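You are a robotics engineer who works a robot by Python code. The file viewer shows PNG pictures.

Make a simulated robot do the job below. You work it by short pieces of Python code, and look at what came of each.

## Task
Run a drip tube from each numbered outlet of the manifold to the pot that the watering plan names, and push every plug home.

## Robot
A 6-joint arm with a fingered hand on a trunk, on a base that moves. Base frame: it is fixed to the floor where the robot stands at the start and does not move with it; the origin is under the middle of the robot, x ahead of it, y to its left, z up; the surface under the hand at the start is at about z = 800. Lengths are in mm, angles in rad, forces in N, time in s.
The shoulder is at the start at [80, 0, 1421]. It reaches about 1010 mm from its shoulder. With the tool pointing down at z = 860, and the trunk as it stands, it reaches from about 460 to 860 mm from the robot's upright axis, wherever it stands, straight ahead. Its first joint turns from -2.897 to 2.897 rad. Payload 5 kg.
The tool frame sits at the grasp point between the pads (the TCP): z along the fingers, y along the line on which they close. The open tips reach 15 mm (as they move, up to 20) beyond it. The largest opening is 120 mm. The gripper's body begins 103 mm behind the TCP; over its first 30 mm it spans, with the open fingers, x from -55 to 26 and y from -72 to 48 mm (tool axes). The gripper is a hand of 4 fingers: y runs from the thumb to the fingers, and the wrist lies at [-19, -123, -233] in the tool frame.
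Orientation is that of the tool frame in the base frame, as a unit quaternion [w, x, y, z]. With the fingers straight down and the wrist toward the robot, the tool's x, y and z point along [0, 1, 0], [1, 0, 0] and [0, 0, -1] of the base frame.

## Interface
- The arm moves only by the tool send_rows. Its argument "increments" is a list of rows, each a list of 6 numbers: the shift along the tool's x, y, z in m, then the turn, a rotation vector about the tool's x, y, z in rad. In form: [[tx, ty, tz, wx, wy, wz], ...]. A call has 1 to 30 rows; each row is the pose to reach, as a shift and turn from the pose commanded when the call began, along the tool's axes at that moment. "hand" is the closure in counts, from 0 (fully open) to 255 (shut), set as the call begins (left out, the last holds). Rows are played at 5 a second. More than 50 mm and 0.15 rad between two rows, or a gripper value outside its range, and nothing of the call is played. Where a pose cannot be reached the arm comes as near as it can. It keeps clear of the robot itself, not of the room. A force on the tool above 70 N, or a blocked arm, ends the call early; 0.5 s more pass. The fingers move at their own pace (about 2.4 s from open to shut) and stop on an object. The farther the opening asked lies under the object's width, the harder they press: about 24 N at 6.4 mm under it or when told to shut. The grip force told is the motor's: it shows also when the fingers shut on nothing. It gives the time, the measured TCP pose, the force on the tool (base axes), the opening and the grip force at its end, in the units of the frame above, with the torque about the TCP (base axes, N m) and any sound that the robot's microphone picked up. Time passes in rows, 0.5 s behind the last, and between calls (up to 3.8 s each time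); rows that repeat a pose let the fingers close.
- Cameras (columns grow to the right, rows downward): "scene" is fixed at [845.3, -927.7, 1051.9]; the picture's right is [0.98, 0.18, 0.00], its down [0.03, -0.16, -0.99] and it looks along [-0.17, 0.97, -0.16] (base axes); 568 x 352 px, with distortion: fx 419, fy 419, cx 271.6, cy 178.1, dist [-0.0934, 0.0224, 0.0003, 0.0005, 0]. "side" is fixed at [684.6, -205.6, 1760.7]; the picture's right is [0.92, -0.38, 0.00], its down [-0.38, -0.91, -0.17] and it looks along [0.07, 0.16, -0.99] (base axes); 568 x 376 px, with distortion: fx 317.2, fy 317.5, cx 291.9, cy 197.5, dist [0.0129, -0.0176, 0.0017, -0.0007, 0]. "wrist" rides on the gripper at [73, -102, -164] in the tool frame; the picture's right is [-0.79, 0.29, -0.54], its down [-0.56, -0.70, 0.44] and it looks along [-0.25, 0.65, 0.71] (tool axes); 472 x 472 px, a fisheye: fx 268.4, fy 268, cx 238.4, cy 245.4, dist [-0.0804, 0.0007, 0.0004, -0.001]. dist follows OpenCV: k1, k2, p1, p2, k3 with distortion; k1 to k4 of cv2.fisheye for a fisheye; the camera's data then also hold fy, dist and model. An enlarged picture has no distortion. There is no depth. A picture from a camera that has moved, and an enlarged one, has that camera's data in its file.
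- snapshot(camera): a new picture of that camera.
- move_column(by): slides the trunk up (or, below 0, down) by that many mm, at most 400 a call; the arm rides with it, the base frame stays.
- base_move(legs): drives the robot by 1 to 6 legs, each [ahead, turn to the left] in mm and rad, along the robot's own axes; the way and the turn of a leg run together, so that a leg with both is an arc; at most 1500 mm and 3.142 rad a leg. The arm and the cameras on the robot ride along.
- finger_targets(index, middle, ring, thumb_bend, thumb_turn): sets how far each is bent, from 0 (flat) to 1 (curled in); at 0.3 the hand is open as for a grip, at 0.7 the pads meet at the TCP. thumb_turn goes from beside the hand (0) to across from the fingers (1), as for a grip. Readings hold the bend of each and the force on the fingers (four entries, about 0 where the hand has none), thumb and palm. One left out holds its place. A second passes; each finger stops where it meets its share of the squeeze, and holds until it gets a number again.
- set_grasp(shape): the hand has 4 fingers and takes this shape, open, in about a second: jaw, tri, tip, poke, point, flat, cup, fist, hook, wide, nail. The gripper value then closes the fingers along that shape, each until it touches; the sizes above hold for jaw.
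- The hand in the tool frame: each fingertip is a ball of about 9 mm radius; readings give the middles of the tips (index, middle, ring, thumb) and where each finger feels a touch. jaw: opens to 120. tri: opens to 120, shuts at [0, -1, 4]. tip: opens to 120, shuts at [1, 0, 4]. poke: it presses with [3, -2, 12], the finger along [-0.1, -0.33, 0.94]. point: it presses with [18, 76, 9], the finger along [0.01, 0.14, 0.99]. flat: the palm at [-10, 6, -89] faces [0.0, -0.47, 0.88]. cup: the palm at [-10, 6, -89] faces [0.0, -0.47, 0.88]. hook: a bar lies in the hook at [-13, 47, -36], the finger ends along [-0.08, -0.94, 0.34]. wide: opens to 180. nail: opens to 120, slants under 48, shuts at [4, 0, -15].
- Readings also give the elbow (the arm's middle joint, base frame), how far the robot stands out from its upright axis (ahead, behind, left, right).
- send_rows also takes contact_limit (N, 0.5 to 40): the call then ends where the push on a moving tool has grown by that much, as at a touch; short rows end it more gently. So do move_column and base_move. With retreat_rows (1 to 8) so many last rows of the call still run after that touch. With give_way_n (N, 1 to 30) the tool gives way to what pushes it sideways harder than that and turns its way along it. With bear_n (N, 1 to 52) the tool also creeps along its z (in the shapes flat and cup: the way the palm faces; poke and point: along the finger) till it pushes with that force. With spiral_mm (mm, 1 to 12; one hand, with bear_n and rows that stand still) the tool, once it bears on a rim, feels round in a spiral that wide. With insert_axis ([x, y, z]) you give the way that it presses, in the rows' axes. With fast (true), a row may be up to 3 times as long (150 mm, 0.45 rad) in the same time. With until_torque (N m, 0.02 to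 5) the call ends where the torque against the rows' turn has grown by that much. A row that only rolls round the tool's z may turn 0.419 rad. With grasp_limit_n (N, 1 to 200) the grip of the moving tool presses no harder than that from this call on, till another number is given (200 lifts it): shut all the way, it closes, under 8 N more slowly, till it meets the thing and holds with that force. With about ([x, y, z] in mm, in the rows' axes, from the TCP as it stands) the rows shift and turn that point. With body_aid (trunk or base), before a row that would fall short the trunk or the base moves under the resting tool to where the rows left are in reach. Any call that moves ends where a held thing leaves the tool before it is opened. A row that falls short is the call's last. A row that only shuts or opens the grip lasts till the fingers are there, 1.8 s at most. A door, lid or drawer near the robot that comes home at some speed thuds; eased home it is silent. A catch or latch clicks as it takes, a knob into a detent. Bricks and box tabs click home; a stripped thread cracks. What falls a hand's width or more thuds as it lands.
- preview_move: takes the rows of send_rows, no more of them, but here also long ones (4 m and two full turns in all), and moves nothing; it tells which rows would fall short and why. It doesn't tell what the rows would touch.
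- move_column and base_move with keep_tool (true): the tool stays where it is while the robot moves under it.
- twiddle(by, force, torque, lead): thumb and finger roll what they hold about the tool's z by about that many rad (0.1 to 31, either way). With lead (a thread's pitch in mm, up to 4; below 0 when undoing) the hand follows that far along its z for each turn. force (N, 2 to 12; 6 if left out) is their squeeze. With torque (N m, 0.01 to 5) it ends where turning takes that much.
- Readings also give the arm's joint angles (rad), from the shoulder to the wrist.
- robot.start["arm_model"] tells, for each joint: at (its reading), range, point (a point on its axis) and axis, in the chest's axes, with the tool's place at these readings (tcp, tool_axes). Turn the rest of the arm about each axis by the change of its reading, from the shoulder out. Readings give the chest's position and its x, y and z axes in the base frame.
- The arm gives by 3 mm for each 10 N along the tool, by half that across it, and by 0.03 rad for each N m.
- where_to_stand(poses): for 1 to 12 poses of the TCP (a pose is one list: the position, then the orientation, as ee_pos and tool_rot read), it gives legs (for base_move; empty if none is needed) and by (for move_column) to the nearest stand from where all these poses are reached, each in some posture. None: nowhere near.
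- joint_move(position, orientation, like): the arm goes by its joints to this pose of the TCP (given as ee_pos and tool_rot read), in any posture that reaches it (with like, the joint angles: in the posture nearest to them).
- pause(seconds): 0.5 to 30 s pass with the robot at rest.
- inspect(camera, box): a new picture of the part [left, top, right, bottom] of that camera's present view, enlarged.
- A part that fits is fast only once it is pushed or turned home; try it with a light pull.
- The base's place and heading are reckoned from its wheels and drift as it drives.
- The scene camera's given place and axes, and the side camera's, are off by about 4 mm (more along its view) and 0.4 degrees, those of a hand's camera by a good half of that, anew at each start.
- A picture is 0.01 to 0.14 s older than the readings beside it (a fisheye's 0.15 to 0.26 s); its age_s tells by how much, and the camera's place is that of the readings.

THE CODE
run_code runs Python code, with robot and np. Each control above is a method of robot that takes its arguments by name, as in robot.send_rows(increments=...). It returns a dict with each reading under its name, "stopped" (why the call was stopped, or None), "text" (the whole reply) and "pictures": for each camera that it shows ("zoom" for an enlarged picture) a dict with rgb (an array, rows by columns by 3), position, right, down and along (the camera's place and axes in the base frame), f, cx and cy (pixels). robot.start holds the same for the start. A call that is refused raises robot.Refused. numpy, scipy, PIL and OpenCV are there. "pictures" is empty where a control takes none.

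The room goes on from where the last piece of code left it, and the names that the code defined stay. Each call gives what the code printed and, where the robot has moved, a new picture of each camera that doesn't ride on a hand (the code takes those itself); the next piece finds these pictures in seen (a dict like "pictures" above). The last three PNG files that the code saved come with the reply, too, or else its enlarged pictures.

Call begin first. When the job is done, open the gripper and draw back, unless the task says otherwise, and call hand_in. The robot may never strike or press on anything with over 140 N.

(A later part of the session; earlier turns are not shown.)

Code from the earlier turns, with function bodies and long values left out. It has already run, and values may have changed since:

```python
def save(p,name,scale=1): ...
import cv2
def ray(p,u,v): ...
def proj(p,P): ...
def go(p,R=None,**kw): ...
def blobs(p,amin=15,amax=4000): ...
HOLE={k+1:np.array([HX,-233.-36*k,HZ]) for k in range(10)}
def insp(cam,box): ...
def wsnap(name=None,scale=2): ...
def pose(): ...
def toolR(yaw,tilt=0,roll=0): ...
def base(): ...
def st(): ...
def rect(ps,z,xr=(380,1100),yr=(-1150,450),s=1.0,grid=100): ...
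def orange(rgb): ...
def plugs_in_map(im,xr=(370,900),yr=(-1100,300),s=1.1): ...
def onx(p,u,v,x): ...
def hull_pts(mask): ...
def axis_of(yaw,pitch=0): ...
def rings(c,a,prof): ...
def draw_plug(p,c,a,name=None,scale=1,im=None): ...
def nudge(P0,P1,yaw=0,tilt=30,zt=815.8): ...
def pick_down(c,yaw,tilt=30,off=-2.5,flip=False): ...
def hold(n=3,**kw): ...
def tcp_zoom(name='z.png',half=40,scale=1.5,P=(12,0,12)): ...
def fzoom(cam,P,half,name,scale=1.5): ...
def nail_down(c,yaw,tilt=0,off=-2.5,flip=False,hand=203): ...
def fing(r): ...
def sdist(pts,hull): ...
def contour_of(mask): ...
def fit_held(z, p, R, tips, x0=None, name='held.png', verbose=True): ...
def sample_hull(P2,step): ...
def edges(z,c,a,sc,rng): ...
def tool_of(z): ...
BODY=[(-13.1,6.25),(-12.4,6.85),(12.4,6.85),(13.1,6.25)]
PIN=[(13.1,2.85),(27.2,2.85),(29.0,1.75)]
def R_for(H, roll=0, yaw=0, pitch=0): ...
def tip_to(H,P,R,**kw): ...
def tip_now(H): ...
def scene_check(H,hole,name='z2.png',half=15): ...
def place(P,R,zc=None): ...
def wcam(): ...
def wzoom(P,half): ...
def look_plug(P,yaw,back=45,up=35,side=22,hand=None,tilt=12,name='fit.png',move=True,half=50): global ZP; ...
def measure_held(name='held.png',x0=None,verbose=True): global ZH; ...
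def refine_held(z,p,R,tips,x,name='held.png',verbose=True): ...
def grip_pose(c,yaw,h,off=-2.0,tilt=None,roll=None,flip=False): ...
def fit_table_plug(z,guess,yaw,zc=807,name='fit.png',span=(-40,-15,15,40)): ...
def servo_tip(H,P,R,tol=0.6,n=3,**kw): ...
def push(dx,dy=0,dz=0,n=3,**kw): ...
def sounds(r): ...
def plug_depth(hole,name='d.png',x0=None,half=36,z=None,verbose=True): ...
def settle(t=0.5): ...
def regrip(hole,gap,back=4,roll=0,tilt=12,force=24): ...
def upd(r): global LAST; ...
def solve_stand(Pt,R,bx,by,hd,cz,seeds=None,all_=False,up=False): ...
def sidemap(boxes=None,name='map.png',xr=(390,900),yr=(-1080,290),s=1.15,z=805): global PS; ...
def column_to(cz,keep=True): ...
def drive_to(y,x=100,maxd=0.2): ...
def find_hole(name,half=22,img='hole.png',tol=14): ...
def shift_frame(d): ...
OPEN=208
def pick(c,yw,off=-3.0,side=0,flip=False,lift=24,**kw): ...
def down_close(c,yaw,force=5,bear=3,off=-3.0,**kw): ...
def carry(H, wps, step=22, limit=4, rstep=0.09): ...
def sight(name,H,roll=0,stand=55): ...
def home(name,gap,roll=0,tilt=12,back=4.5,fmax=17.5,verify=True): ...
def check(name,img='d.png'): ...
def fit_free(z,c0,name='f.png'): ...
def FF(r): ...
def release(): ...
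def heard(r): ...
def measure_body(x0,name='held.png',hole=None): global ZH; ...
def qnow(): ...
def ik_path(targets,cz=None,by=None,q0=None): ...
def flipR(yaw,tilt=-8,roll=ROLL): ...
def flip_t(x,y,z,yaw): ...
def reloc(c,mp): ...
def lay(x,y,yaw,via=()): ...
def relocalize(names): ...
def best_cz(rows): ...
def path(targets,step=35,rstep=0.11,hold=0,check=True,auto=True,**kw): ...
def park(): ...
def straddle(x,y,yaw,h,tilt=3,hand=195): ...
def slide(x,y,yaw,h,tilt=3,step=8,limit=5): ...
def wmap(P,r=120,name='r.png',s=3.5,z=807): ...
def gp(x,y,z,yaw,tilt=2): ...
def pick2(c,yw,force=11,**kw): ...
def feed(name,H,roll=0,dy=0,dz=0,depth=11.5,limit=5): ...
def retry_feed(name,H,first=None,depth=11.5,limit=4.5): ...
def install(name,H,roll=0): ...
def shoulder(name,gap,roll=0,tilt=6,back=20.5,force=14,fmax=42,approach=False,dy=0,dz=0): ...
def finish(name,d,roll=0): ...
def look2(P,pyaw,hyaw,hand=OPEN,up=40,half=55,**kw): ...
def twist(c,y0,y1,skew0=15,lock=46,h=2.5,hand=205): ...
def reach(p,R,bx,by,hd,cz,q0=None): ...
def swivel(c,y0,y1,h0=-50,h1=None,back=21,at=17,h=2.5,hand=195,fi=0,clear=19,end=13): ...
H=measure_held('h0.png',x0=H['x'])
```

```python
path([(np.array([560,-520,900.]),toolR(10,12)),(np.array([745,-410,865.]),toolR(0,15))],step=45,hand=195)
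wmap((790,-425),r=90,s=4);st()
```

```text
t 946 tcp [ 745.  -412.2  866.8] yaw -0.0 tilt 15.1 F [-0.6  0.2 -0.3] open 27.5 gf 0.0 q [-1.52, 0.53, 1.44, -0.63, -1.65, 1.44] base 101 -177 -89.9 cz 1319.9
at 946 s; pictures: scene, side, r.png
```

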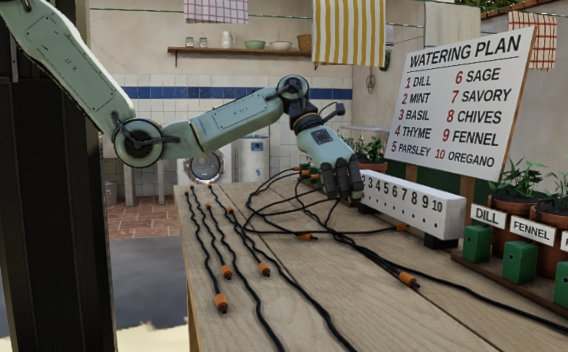

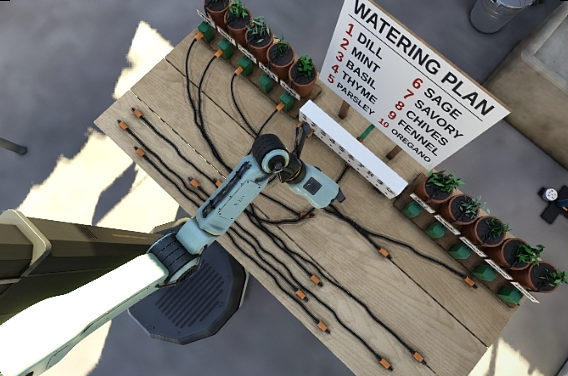

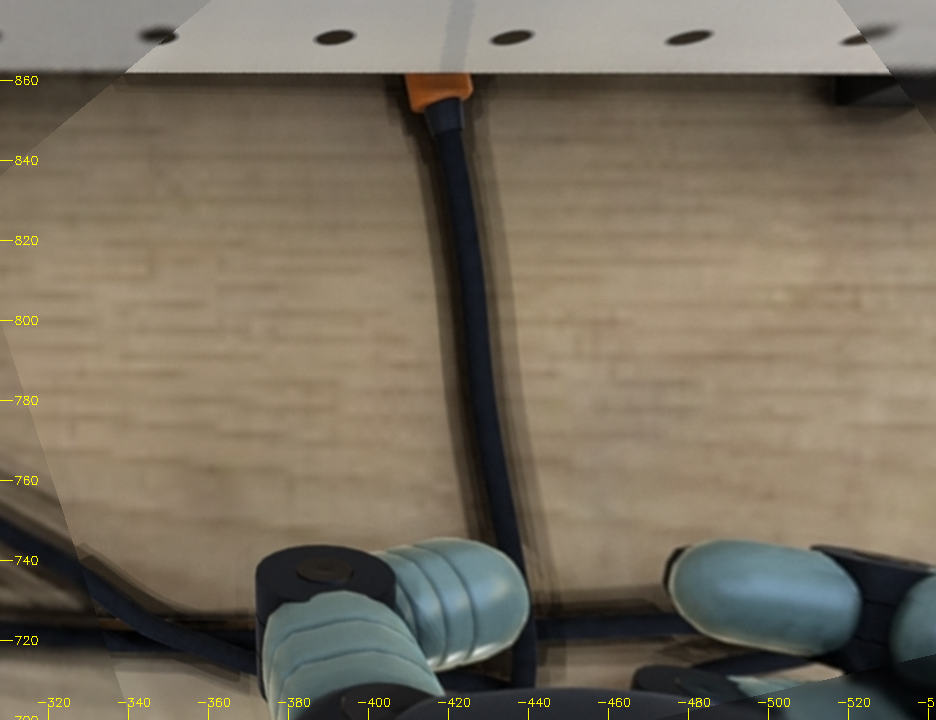

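```python
column_to(1255)
ct=np.array([802,-426.5,807.])
go(*grip_pose(ct,4,24,0),hand=OPEN,step=20)
r=down_close(ct,4,off=0,force=6);fing(r);print(r['opening'])
p,R=pose();r=go(p+[0,0,5],R,step=3);r=go(p+[-45,-6,12],R,step=8);fing(r);print(r['opening'],FF(r))
settle(0.6);tcp_zoom('z1.png',P=(35,0,-10),half=75)
```

```text
down: pinch height 808.5 [None, None, None, [-1.7, -14.1, -7.0]]
  ff [0.0, 0.0, 0.0, 0.0, 2.6, 0.0] tips [6.2, 6.4, -13.2] [3.2, -12.9, -17.3] touch [None, None, None, [-2.1, -5.6, -7.2]]
0.2
  ff [0.1, 0.0, 0.0, 0.0, 0.0, 0.1] tips [6.2, 6.4, -13.2] [3.0, -13.9, -16.0] touch None
0.2 [ 0.2  0.  -1. ]
at 959 s; pictures: scene, side, z1.png
```

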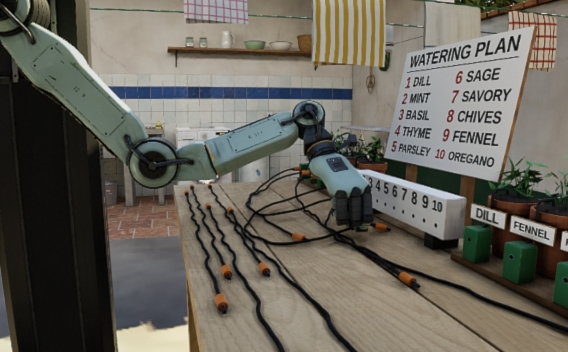

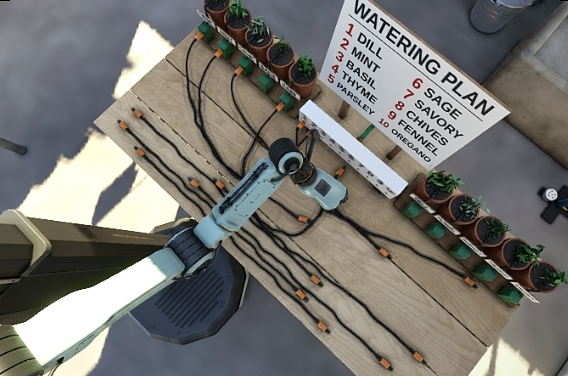

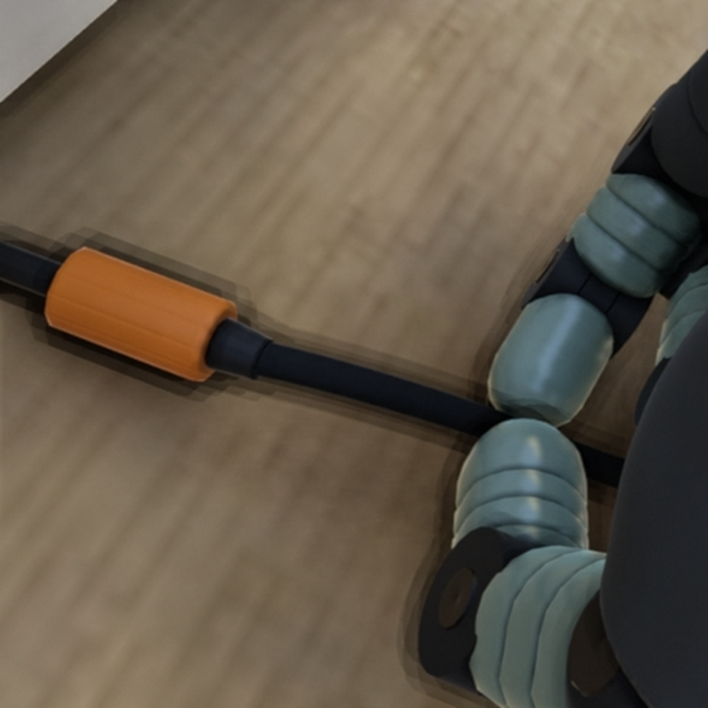

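```python
c,yw,e=look_plug((825,-425),5,move=False,name='fit0.png');print(c,yw,e)
p,R=pose();go(p+[0,-6,12],R,step=6)
c,yw,e=look_plug(c,5,move=False);print(c,yw,e)
fzoom('scene',[780,-430,815],60,'s1.png')
```

```text
[ 822.5 -414.9  807. ] 12.033803698532878 0.405592367178504
[ 820.5 -422.4  807. ] 30.399485245872555 0.5902707453689007
at 961 s; pictures: scene, side, fit0.png, fit.png, s1.png
```

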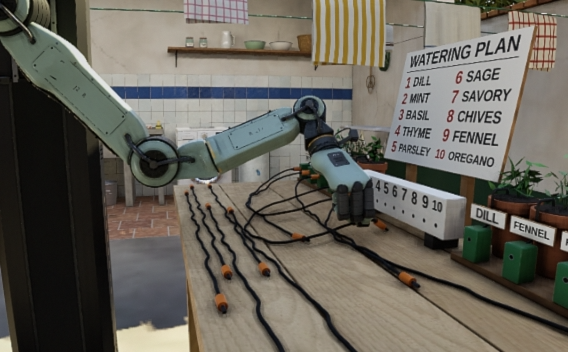

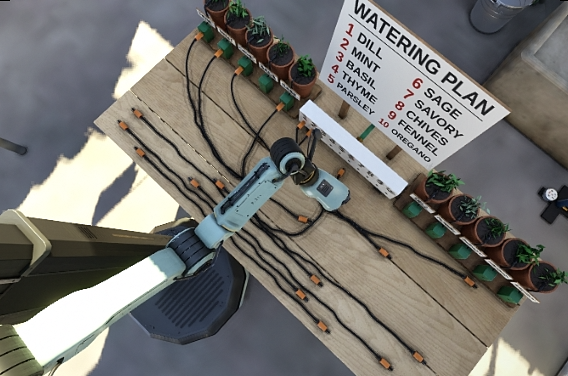

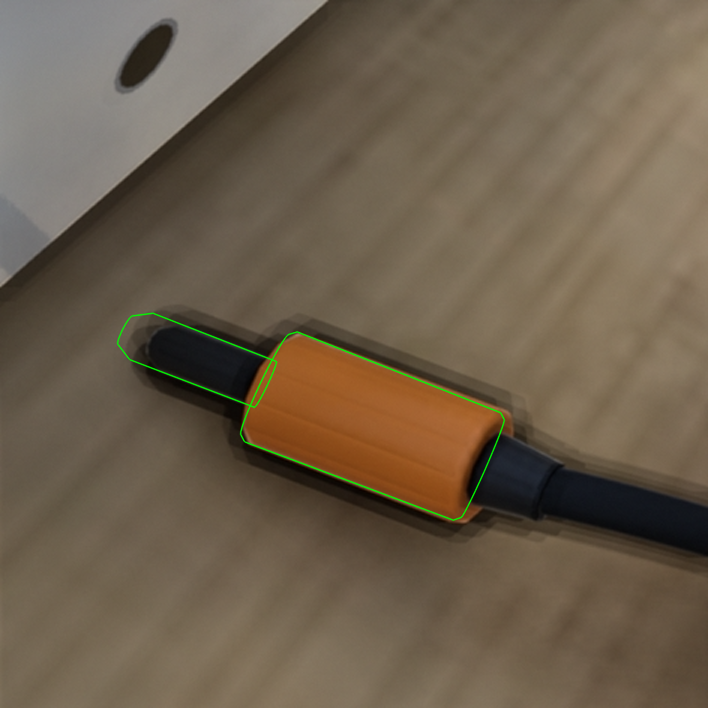

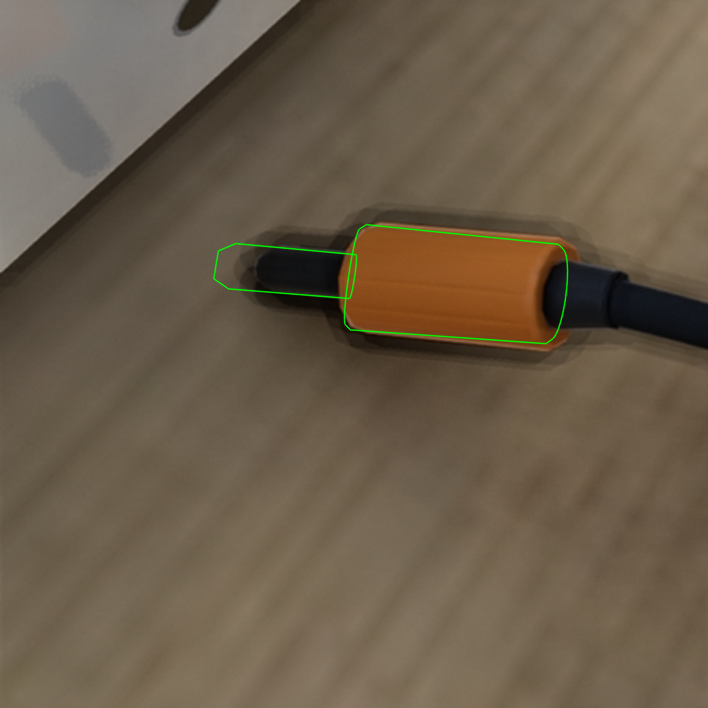

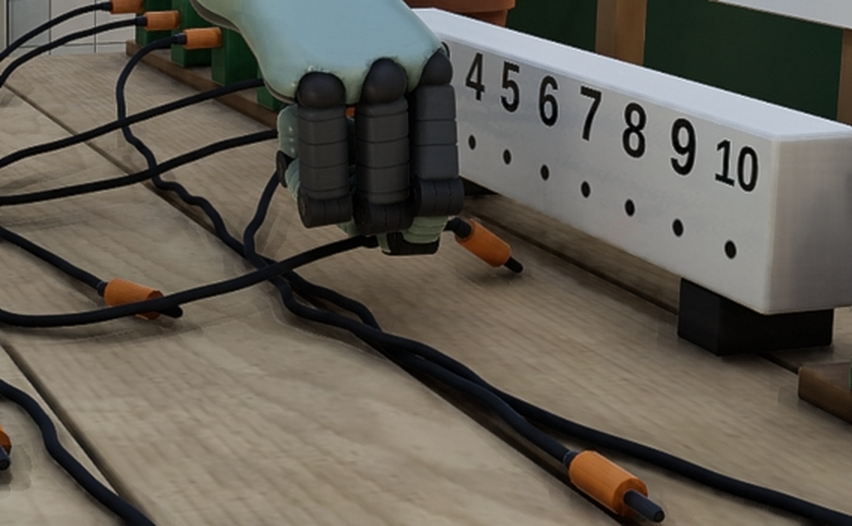

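```python
path([grip_pose([725,-480],0,20,0),grip_pose([700,-535],-5,17,0)],step=10,rstep=0.06,contact_limit=4)
settle(0.5);fzoom('scene',[760,-500,815],70,'s0.png')
hold(3,hand=OPEN);p,R=pose();go(p+[0,0,8],R,step=4);go(p+[10,15,32],toolR(0,12),step=12)
wmap((770,-520),r=100,s=3.5)
```

```text
at 971 s; pictures: scene, side, s0.png, r.png
```

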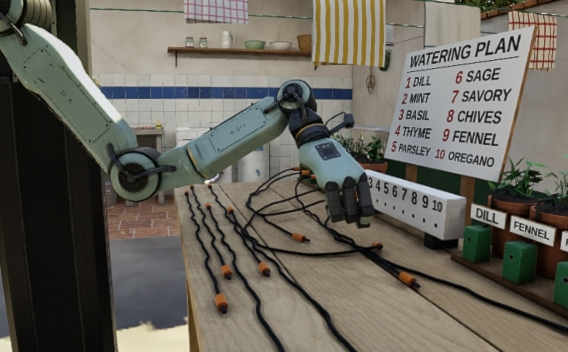

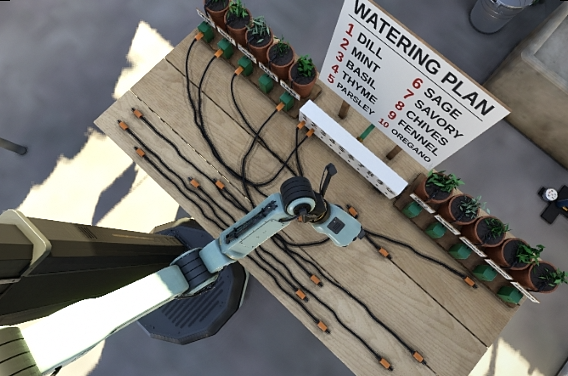

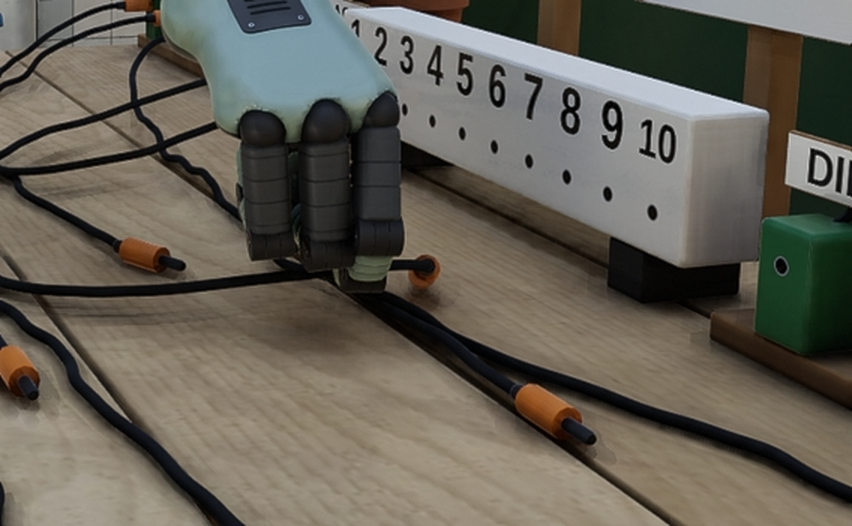

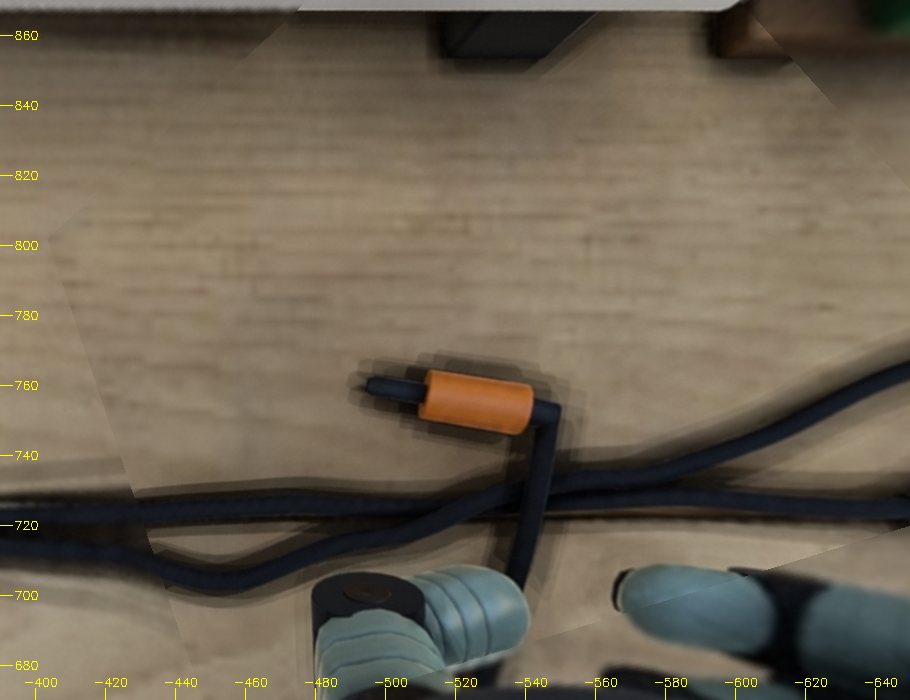

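```python
c,yw,e=look_plug((755,-526),83,move=False);print(c,yw,e)
c1=swivel(c,yw,0,h0=75,h1=5,back=21,at=19,h=4,fi=3,clear=16)
c,yw=look2(c1,5,5)
```

```text
[ 755.1 -525.4  807. ] 80.7001671708029 0.28932589124197167
  down at [ 765.7 -508.4  814.1] False None
  swivelled [-0.1  0.4 -0.7] None
plug [ 765.7 -541.9  807. ] yaw 61.3 err 0.24
at 984 s; pictures: scene, side, z1.png, fit.png
```

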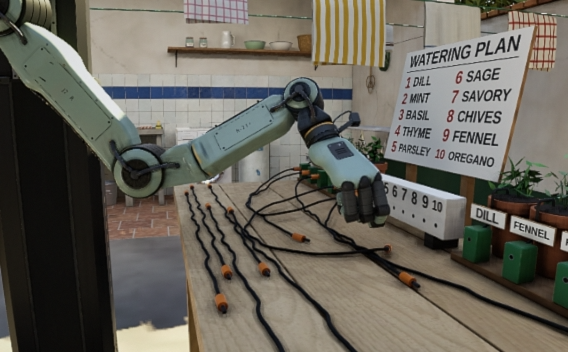

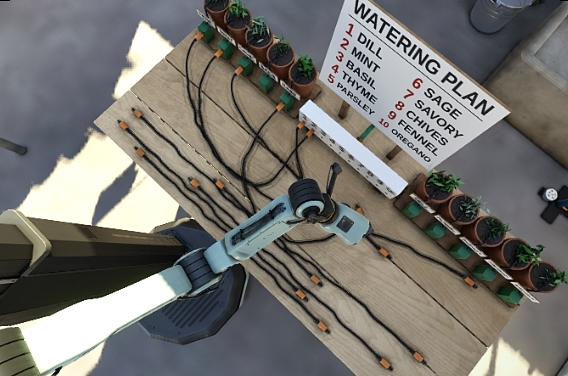

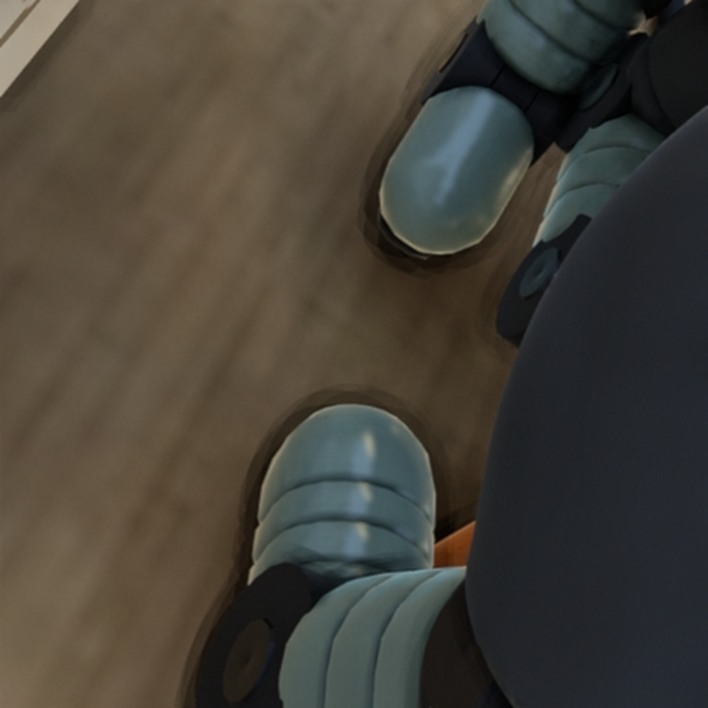

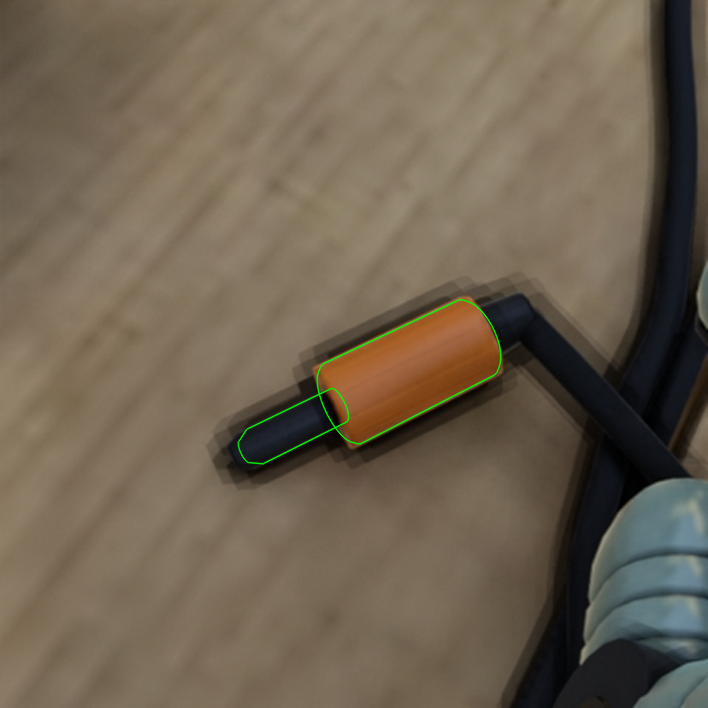

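```python
c1=swivel(c,yw,0,h0=45,h1=-5,back=21,at=10,h=2,fi=3,clear=20,end=15)
c,yw=look2(c1,15,5)
```

```text
down at [ 770.9 -539.9  814.5] False None
  swivelled [0.2 0.4 0.2] None
plug [ 774.4 -562.5  807. ] yaw 14.1 err 0.22
at 997 s; pictures: scene, side, z1.png, fit.png
```

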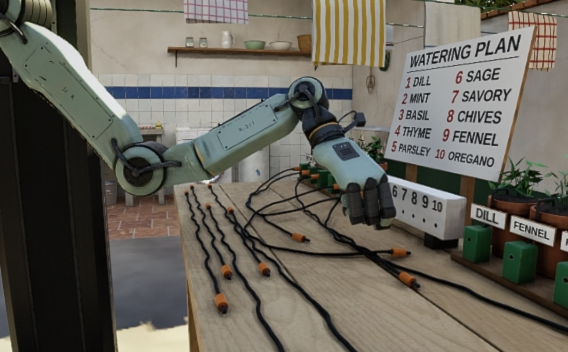

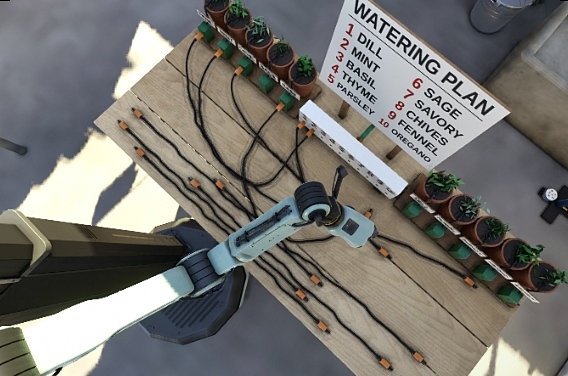

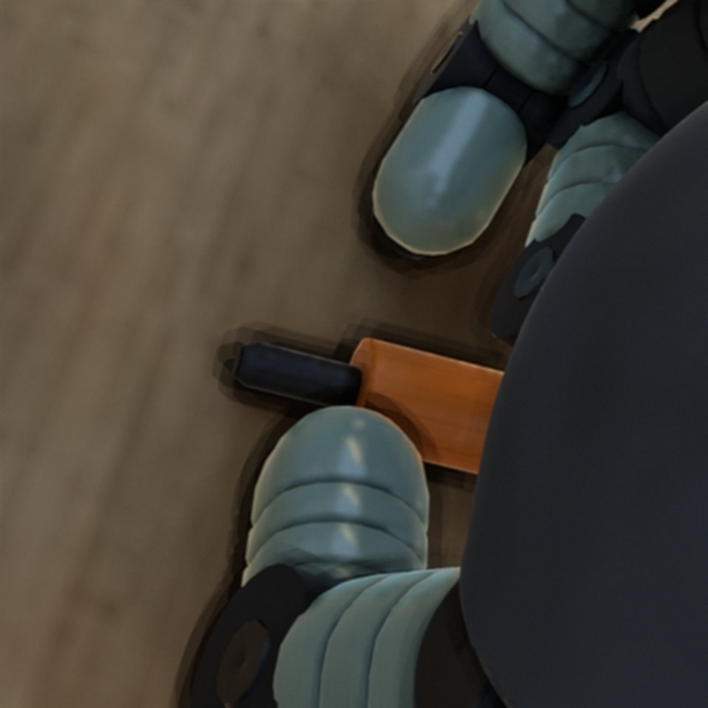

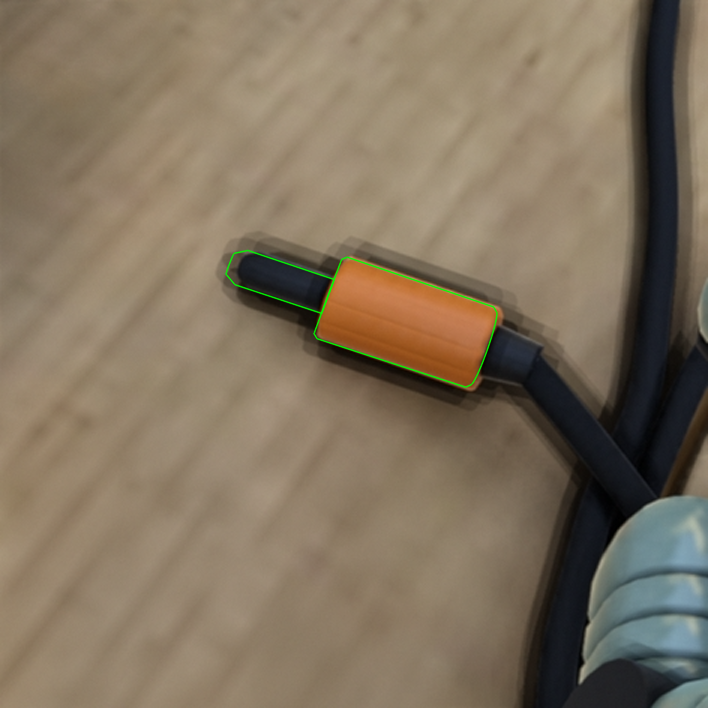

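```python
H=pick2(c,yw)
carry(H,[(772,-545,865,0),(770,-400,890,0),(765,-325,880,0),(765,-310,865,0)],limit=None)
H=measure_held('h0.png',x0=H['x'])
H=sight(3,H,roll=10)
R=R_for(H,24);r=tip_to(H,HOLE[3]-[12,0,0],R,step=12,rstep=0.07,contact_limit=4);settle(0.6)
H=measure_held('h0.png',x0=H['x'])
print(tip_now(H)-HOLE[3])
fzoom('scene',HOLE[3]-[12,0,0],16,'s1.png')
```

```text
down: pinch height 810.1 [None, None, None, [-2.1, -16.4, -6.9]]
  ff [3.4, 0.1, 0.0, 0.0, 3.4, 0.0] tips [5.9, 11.3, -14.4] [2.9, -17.4, -17.1] touch [[4.6, 5.4, -15.3], None, None, [3.1, -9.1, -16.3]]
  opening 9.3
  t 1006.9 held c [  6.1  -2.  -14.2] yaw -1.0 pitch -20.0 tip [33.3 -2.5 -4.3] n 57 69 err 0.14 tips [5.6, 10.7, -15.2] [3.2, -15.7, -16.8]
  gf 10.7
  t 1010.6 held c [  6.1  -2.1 -14.4] yaw -0.3 pitch -19.4 tip [33.5 -2.3 -4.8] n 55 70 err 0.09 tips [5.6, 10.7, -15.2] [3.2, -15.7, -16.8]
  hole 3 [0.6 0.6 0. ] size 7.6 ray [0.48, -0.33, -0.81]
  t 1012.5 held c [  5.5  -2.2 -14.4] yaw -3.0 pitch -20.3 tip [32.7 -3.7 -4.4] n 55 70 err 0.11 tips [5.6, 10.7, -15.2] [1.0, -16.2, -17.5]
  t 1015.4 held c [  5.5  -2.2 -14.4] yaw -2.7 pitch -20.9 tip [32.5 -3.5 -4. ] n 55 70 err 0.13 tips [5.6, 10.7, -15.2] [1.0, -16.2, -17.5]
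[-10.8   1.7   0.8]
at 1015 s; pictures: scene, side, hole.png, h0.png, s1.png
```

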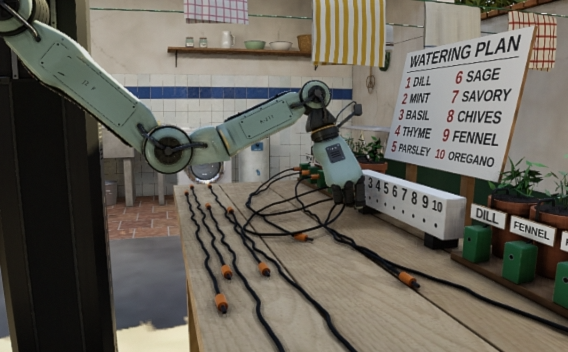

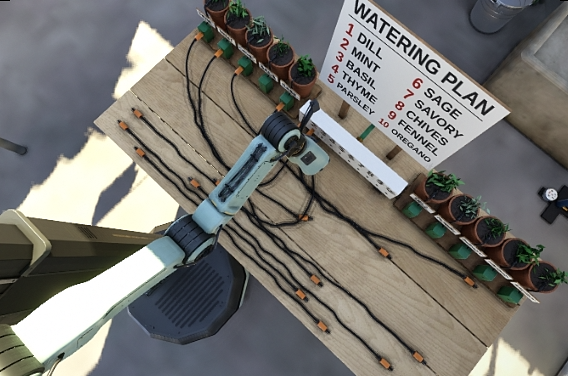

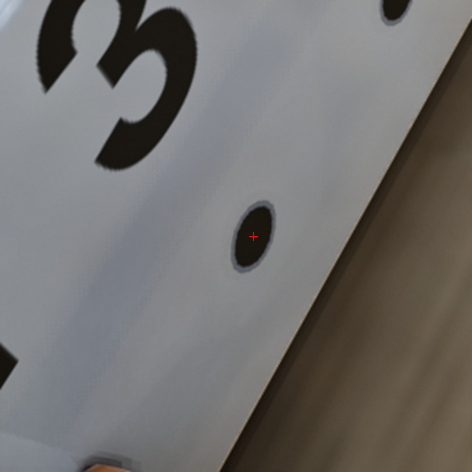

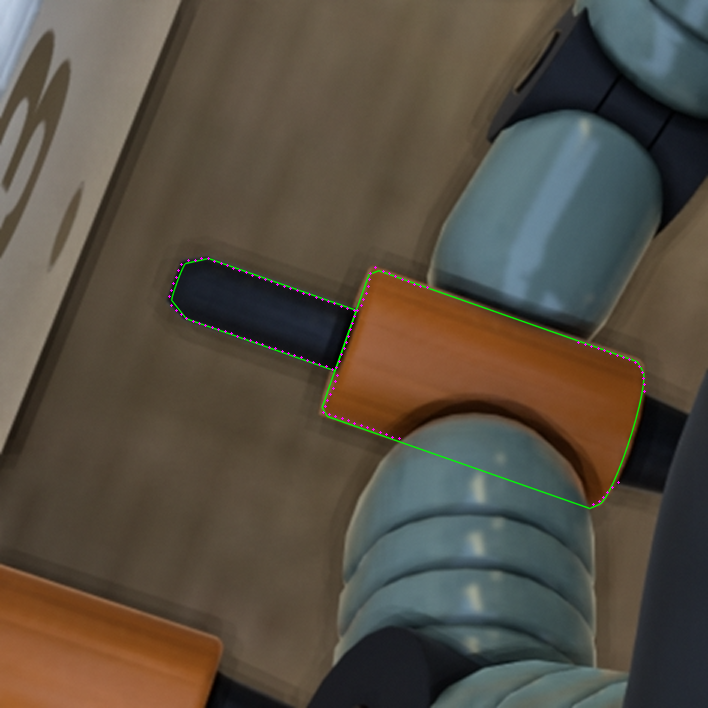

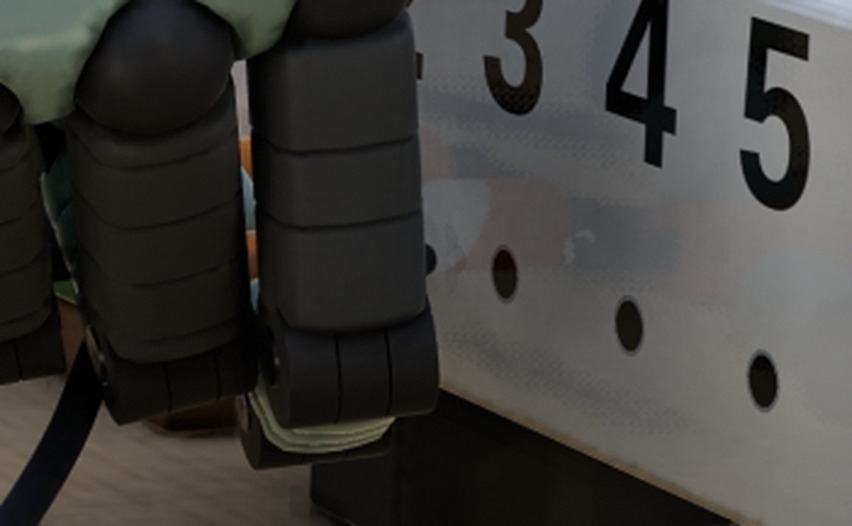

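```python
R=R_for(H,18,-16);r=tip_to(H,HOLE[3]-[12,0,0],R,step=12,rstep=0.07,contact_limit=4);settle(0.6)
H=measure_held('h0.png',x0=H['x'])
print(tip_now(H)-HOLE[3])
z=fzoom('scene',HOLE[3]-[12,0,0],16,None);ZS=z
p,R=pose();c_,a_=p+R@H['c'],R@H['a']
print(proj(z,HOLE[3]),proj(z,tip_now(H)),[ (np.round(b['uv'],1),np.round(b['ax'],1)) for b in blobs(z,40,9000)])
draw_plug(z,c_,a_,'s1.png',1.5)
print(PIN,BODY)
```

```text
t 1017.5 held c [  5.5  -2.2 -14.4] yaw -3.0 pitch -20.8 tip [32.6 -3.6 -4.1] n 56 70 err 0.13 tips [5.6, 10.7, -15.2] [1.0, -16.2, -17.5]
[-13.8  -2.   -1. ]
[[334.4 181. ]] [[280.6 190.7]] [(array([101.8, 108.9]), array([ 1.9, 31.6])), (array([251.1, 178.6]), array([27.9, 79.9])), (array([336. , 182.2]), array([16.9, 34. ])), (array([419. , 216.8]), array([18.3, 35.5])), (array([508.2, 253.9]), array([19.5, 37.8]))]
[(13.1, 2.85), (27.2, 2.85), (29.0, 1.75)] [(-13.1, 6.25), (-12.4, 6.85), (12.4, 6.85), (13.1, 6.25)]
at 1017 s; pictures: scene, side, h0.png, s1.png
```

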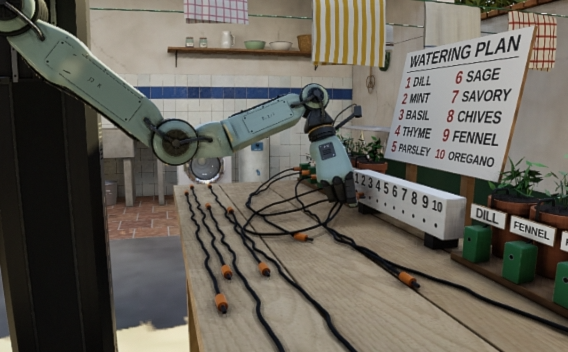

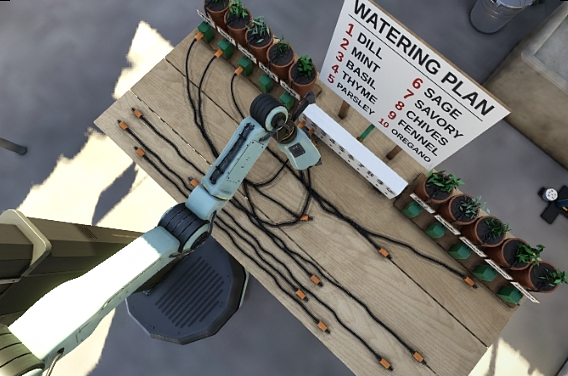

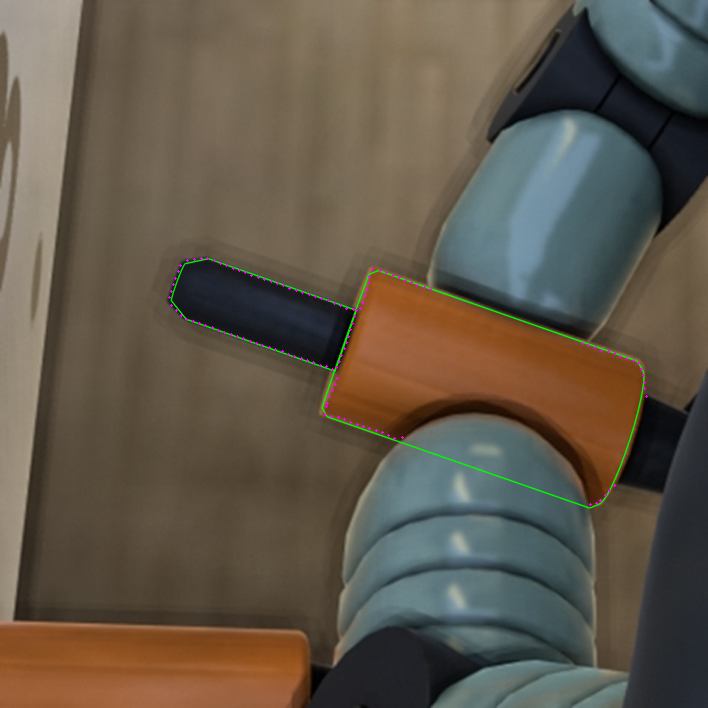

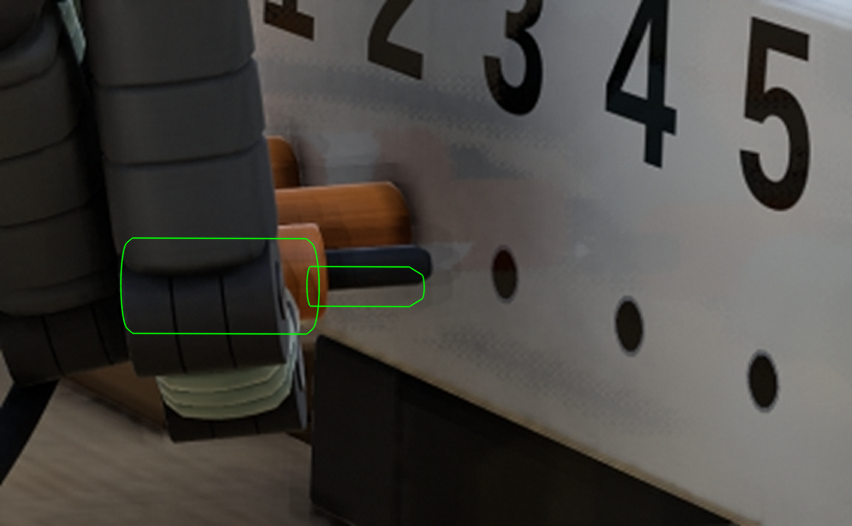

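```python
def dark_blob(z,G,tol=4.0,thr=0.68):
    g=cv2.GaussianBlur(cv2.cvtColor(z['rgb'],cv2.COLOR_RGB2GRAY).astype(np.float32),(0,0),0.8)
    sc=((G-z['position'])@z['along'])/z['f'];k=int(11/sc)|1
    bg=cv2.morphologyEx(g,cv2.MORPH_CLOSE,cv2.getStructuringElement(cv2.MORPH_ELLIPSE,(k,k)))
    n,lab,stt,cen=cv2.connectedComponentsWithStats((g<thr*bg).astype(np.uint8));u0=proj(z,G)[0];best=None
    for i in range(1,n):
        if stt[i,4]<30: continue
        ys,xs=np.nonzero(lab==i);ev=np.sqrt(np.maximum(np.linalg.eigvalsh(np.cov(np.stack([xs,ys]))),1e-6))*4*sc
        d=np.linalg.norm(cen[i]-u0)*sc
        if d<tol and 4.5<ev[1]<10 and (best is None or d<best[0]): best=(d,cen[i],ev)
    return None if best is None else best[1]
def scene_tip(z,T,uh=None):
    # right-hand end of the dark pin near the expected tip T
    g=cv2.GaussianBlur(z['rgb'].max(axis=2).astype(np.float32),(0,0),0.7)
    sc=((T-z['position'])@z['along'])/z['f'];u0,v0=proj(z,T)[0];k=1/sc
    x0,x1,y0,y1=int(u0-9*k),int(u0+4.5*k),int(v0-8*k),int(v0+8*k)
    if uh is not None: x1=min(x1,int(uh[0]-2.3*k))
    m=(g[y0:y1,x0:x1]<58).astype(np.uint8);m=cv2.morphologyEx(m,cv2.MORPH_OPEN,np.ones((3,3)))
    cols=[i for i in range(m.shape[1]) if m[:,i].sum()>2.5*k]
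    if not cols: return None
    e=max(cols);vs=[]
    for i in range(int(e-2.8*k),int(e-0.8*k)+1):
        ys=np.nonzero(m[:,i])[0]
        if len(ys) and (ys.max()-ys.min())<7.2*k: vs.append((ys.max()+ys.min())/2)
    if not vs: return None
    return np.array([x0+e-0.6*k,y0+np.median(vs)])
def aim(name,H,img=True):
    G=HOLE[name];settle(0.6);H=measure_held('h0.png',x0=H['x'],verbose=False);zw=ZH;p,R=tool_of(zw);T=p+R@H['tip']
    uw=dark_blob(zw,G);zs=fzoom('scene',G-[10,0,0],14,None);us=dark_blob(zs,G);ut=scene_tip(zs,T,us)
    A=[];B=[]
    for z,uh,u in ((zw,uw,proj(zw,T)[0]),(zs,us,ut)):
        if u is None: continue
        o,d=ray(z,*u)
        if uh is not None:
            oh,dh=ray(z,*uh);e=G-oh;o=o+e-dh*(e@dh)
        M=np.eye(3)-np.outer(d,d)
        if z is zs: M=np.outer(z['down'],z['down'])+0.3*np.outer(z['right'],z['right'])
        A.append(M);B.append(M@o)
    A.append(np.eye(3)*0.05);B.append(0.05*T)
    Tm=np.linalg.lstsq(np.vstack(A),np.concatenate(B),rcond=None)[0]
    print('  aim: model',T-G,'seen',Tm-G,'found',[u is not None for u in (uw,us,ut)])
    if img:
        ims=[]
        for z,us_ in ((zw,(uw,proj(zw,T)[0])),(zs,(us,ut))):
            im=z['rgb'].copy()
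            for u in us_:
                if u is not None: cv2.drawMarker(im,(int(u[0]+.5),int(u[1]+.5)),(255,0,0),cv2.MARKER_CROSS,9,1)
            ims.append(cv2.copyMakeBorder(im,0,472-im.shape[0],0,0,cv2.BORDER_CONSTANT))
        save(np.hstack(ims),'aim.png')
    return H,Tm-G,T-G
def with_pitch(H,dp):
    x=H['x'].copy();x[4]+=dp;y,pt=np.radians(x[3:5]);a=np.array([np.cos(y)*np.cos(pt),np.sin(y)*np.cos(pt),-np.sin(pt)])
    return dict(H,a=a)
R=R_for(with_pitch(H,4),22,-3);r=tip_to(H,HOLE[3]-[7,0,2],R,step=8,rstep=0.07,contact_limit=4)
H,e,em=aim(3,H)
```

```text
aim: model [-5.5 -0.7 -2.8] seen [-23.7  11.6  46.7] found [False, True, True]
at 1019 s; pictures: scene, side, h0.png, aim.png
```

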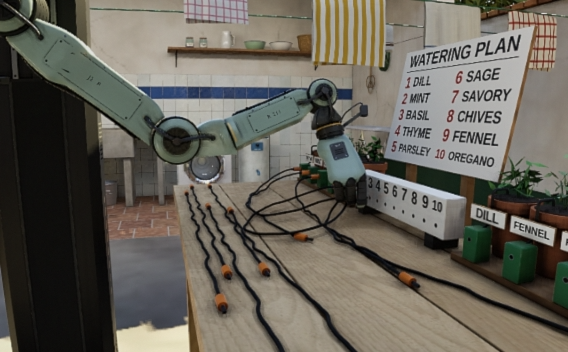

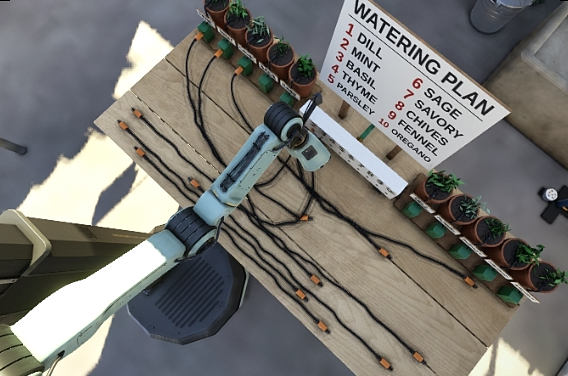

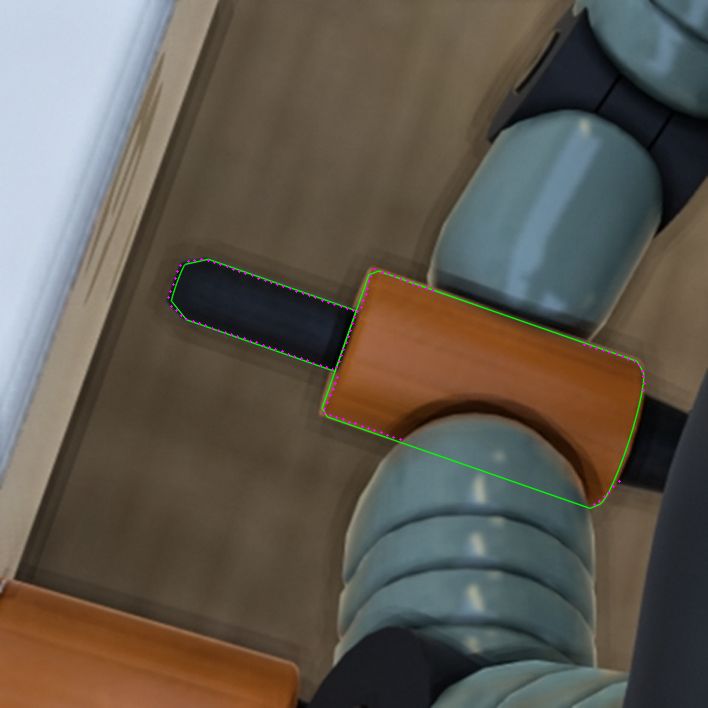

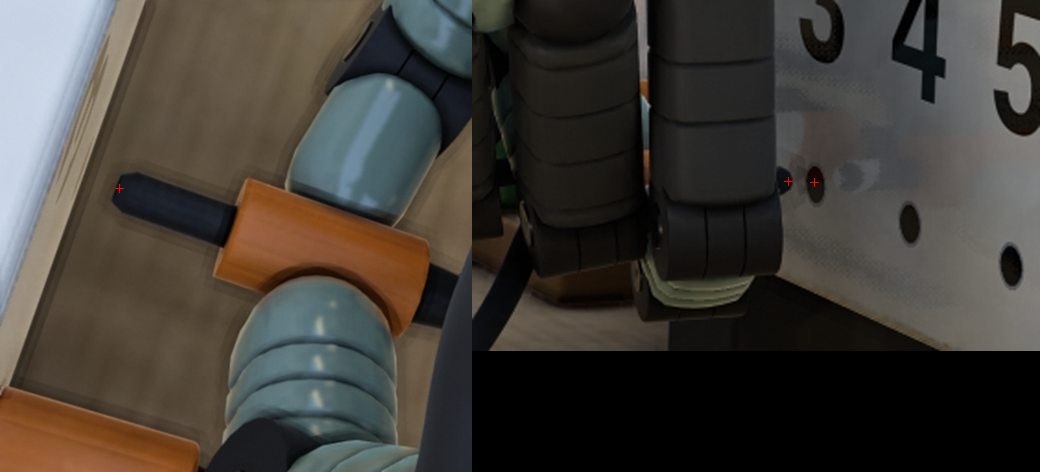

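```python
src_aim='''
def aim(name,H,img=True):
    G=HOLE[name];settle(0.6);H=measure_held('h0.png',x0=H['x'],verbose=False);zw=ZH;p,R=tool_of(zw);T=p+R@H['tip']
    uw=dark_blob(zw,G);zs=fzoom('scene',G-[10,0,0],14,None);us=dark_blob(zs,G);ut=scene_tip(zs,T,us)
    A=[];B=[]
    for z,uh,u in ((zw,uw,proj(zw,T)[0]),(zs,us,ut)):
        if u is None: continue
        o,d=ray(z,*u);o=o+d*((T-o)@d)
        if uh is not None:
            oh,dh=ray(z,*uh);e=G-oh;o=o+e-dh*(e@dh)
        M=np.eye(3)-np.outer(d,d)
        if z is zs:
            rr=np.cross(d,[0,0,1.]);rr/=np.linalg.norm(rr);dd=np.cross(d,rr);M=np.outer(dd,dd)+0.3*np.outer(rr,rr)
        A.append(M);B.append(M@o)
    A.append(np.eye(3)*0.05);B.append(0.05*T)
    Tm=np.linalg.lstsq(np.vstack(A),np.concatenate(B),rcond=None)[0]
    print('  aim: model',T-G,'seen',Tm-G,'found',[u is not None for u in (uw,us,ut)])
    if img:
        ims=[]
        for z,us_ in ((zw,(uw,proj(zw,T)[0])),(zs,(us,ut))):
            im=z['rgb'].copy()
            for u in us_:
                if u is not None: cv2.drawMarker(im,(int(u[0]+.5),int(u[1]+.5)),(255,0,0),cv2.MARKER_CROSS,9,1)
            ims.append(cv2.copyMakeBorder(im,0,472-im.shape[0],0,0,cv2.BORDER_CONSTANT))
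        save(np.hstack(ims),'aim.png')
    return H,Tm-G,T-G
'''
exec(src_aim)
H,e,em=aim(3,H)
r=push(0,-e[1]*0.7,-e[2],n=1)
x0=pose()[0][0]
r=push(-e[0]+10,n=12,contact_limit=3.5);print(pose()[0][0]-x0+e[0],FF(r),r['stopped'],r['grip_force'])
settle(0.6);H2=measure_held('h0.png',x0=H['x']);print(tip_now(H2)-HOLE[3])
fzoom('scene',HOLE[3]-[10,0,0],14,'s1.png',1)
```

```text
aim: model [-5.6 -0.7 -3.1] seen [-5.6 -0.2  0.6] found [False, True, True]
2.968620048963885 [-2.2 -1.6 -1.1] stopped in row 11: the force on the tool changed by as much as was asked; the commanded pose now lies on the row's line, as far along as the tool got 11.2
  t 1024.0 held c [  4.8  -1.3 -13.4] yaw -1.2 pitch -20.4 tip [32.  -1.8 -3.3] n 56 41 err 0.12 tips [4.7, 11.3, -13.8] [1.0, -16.2, -17.5]
[ 2.8 -1.7 -3.3]
at 1024 s; pictures: scene, side, aim.png, h0.png, s1.png
```

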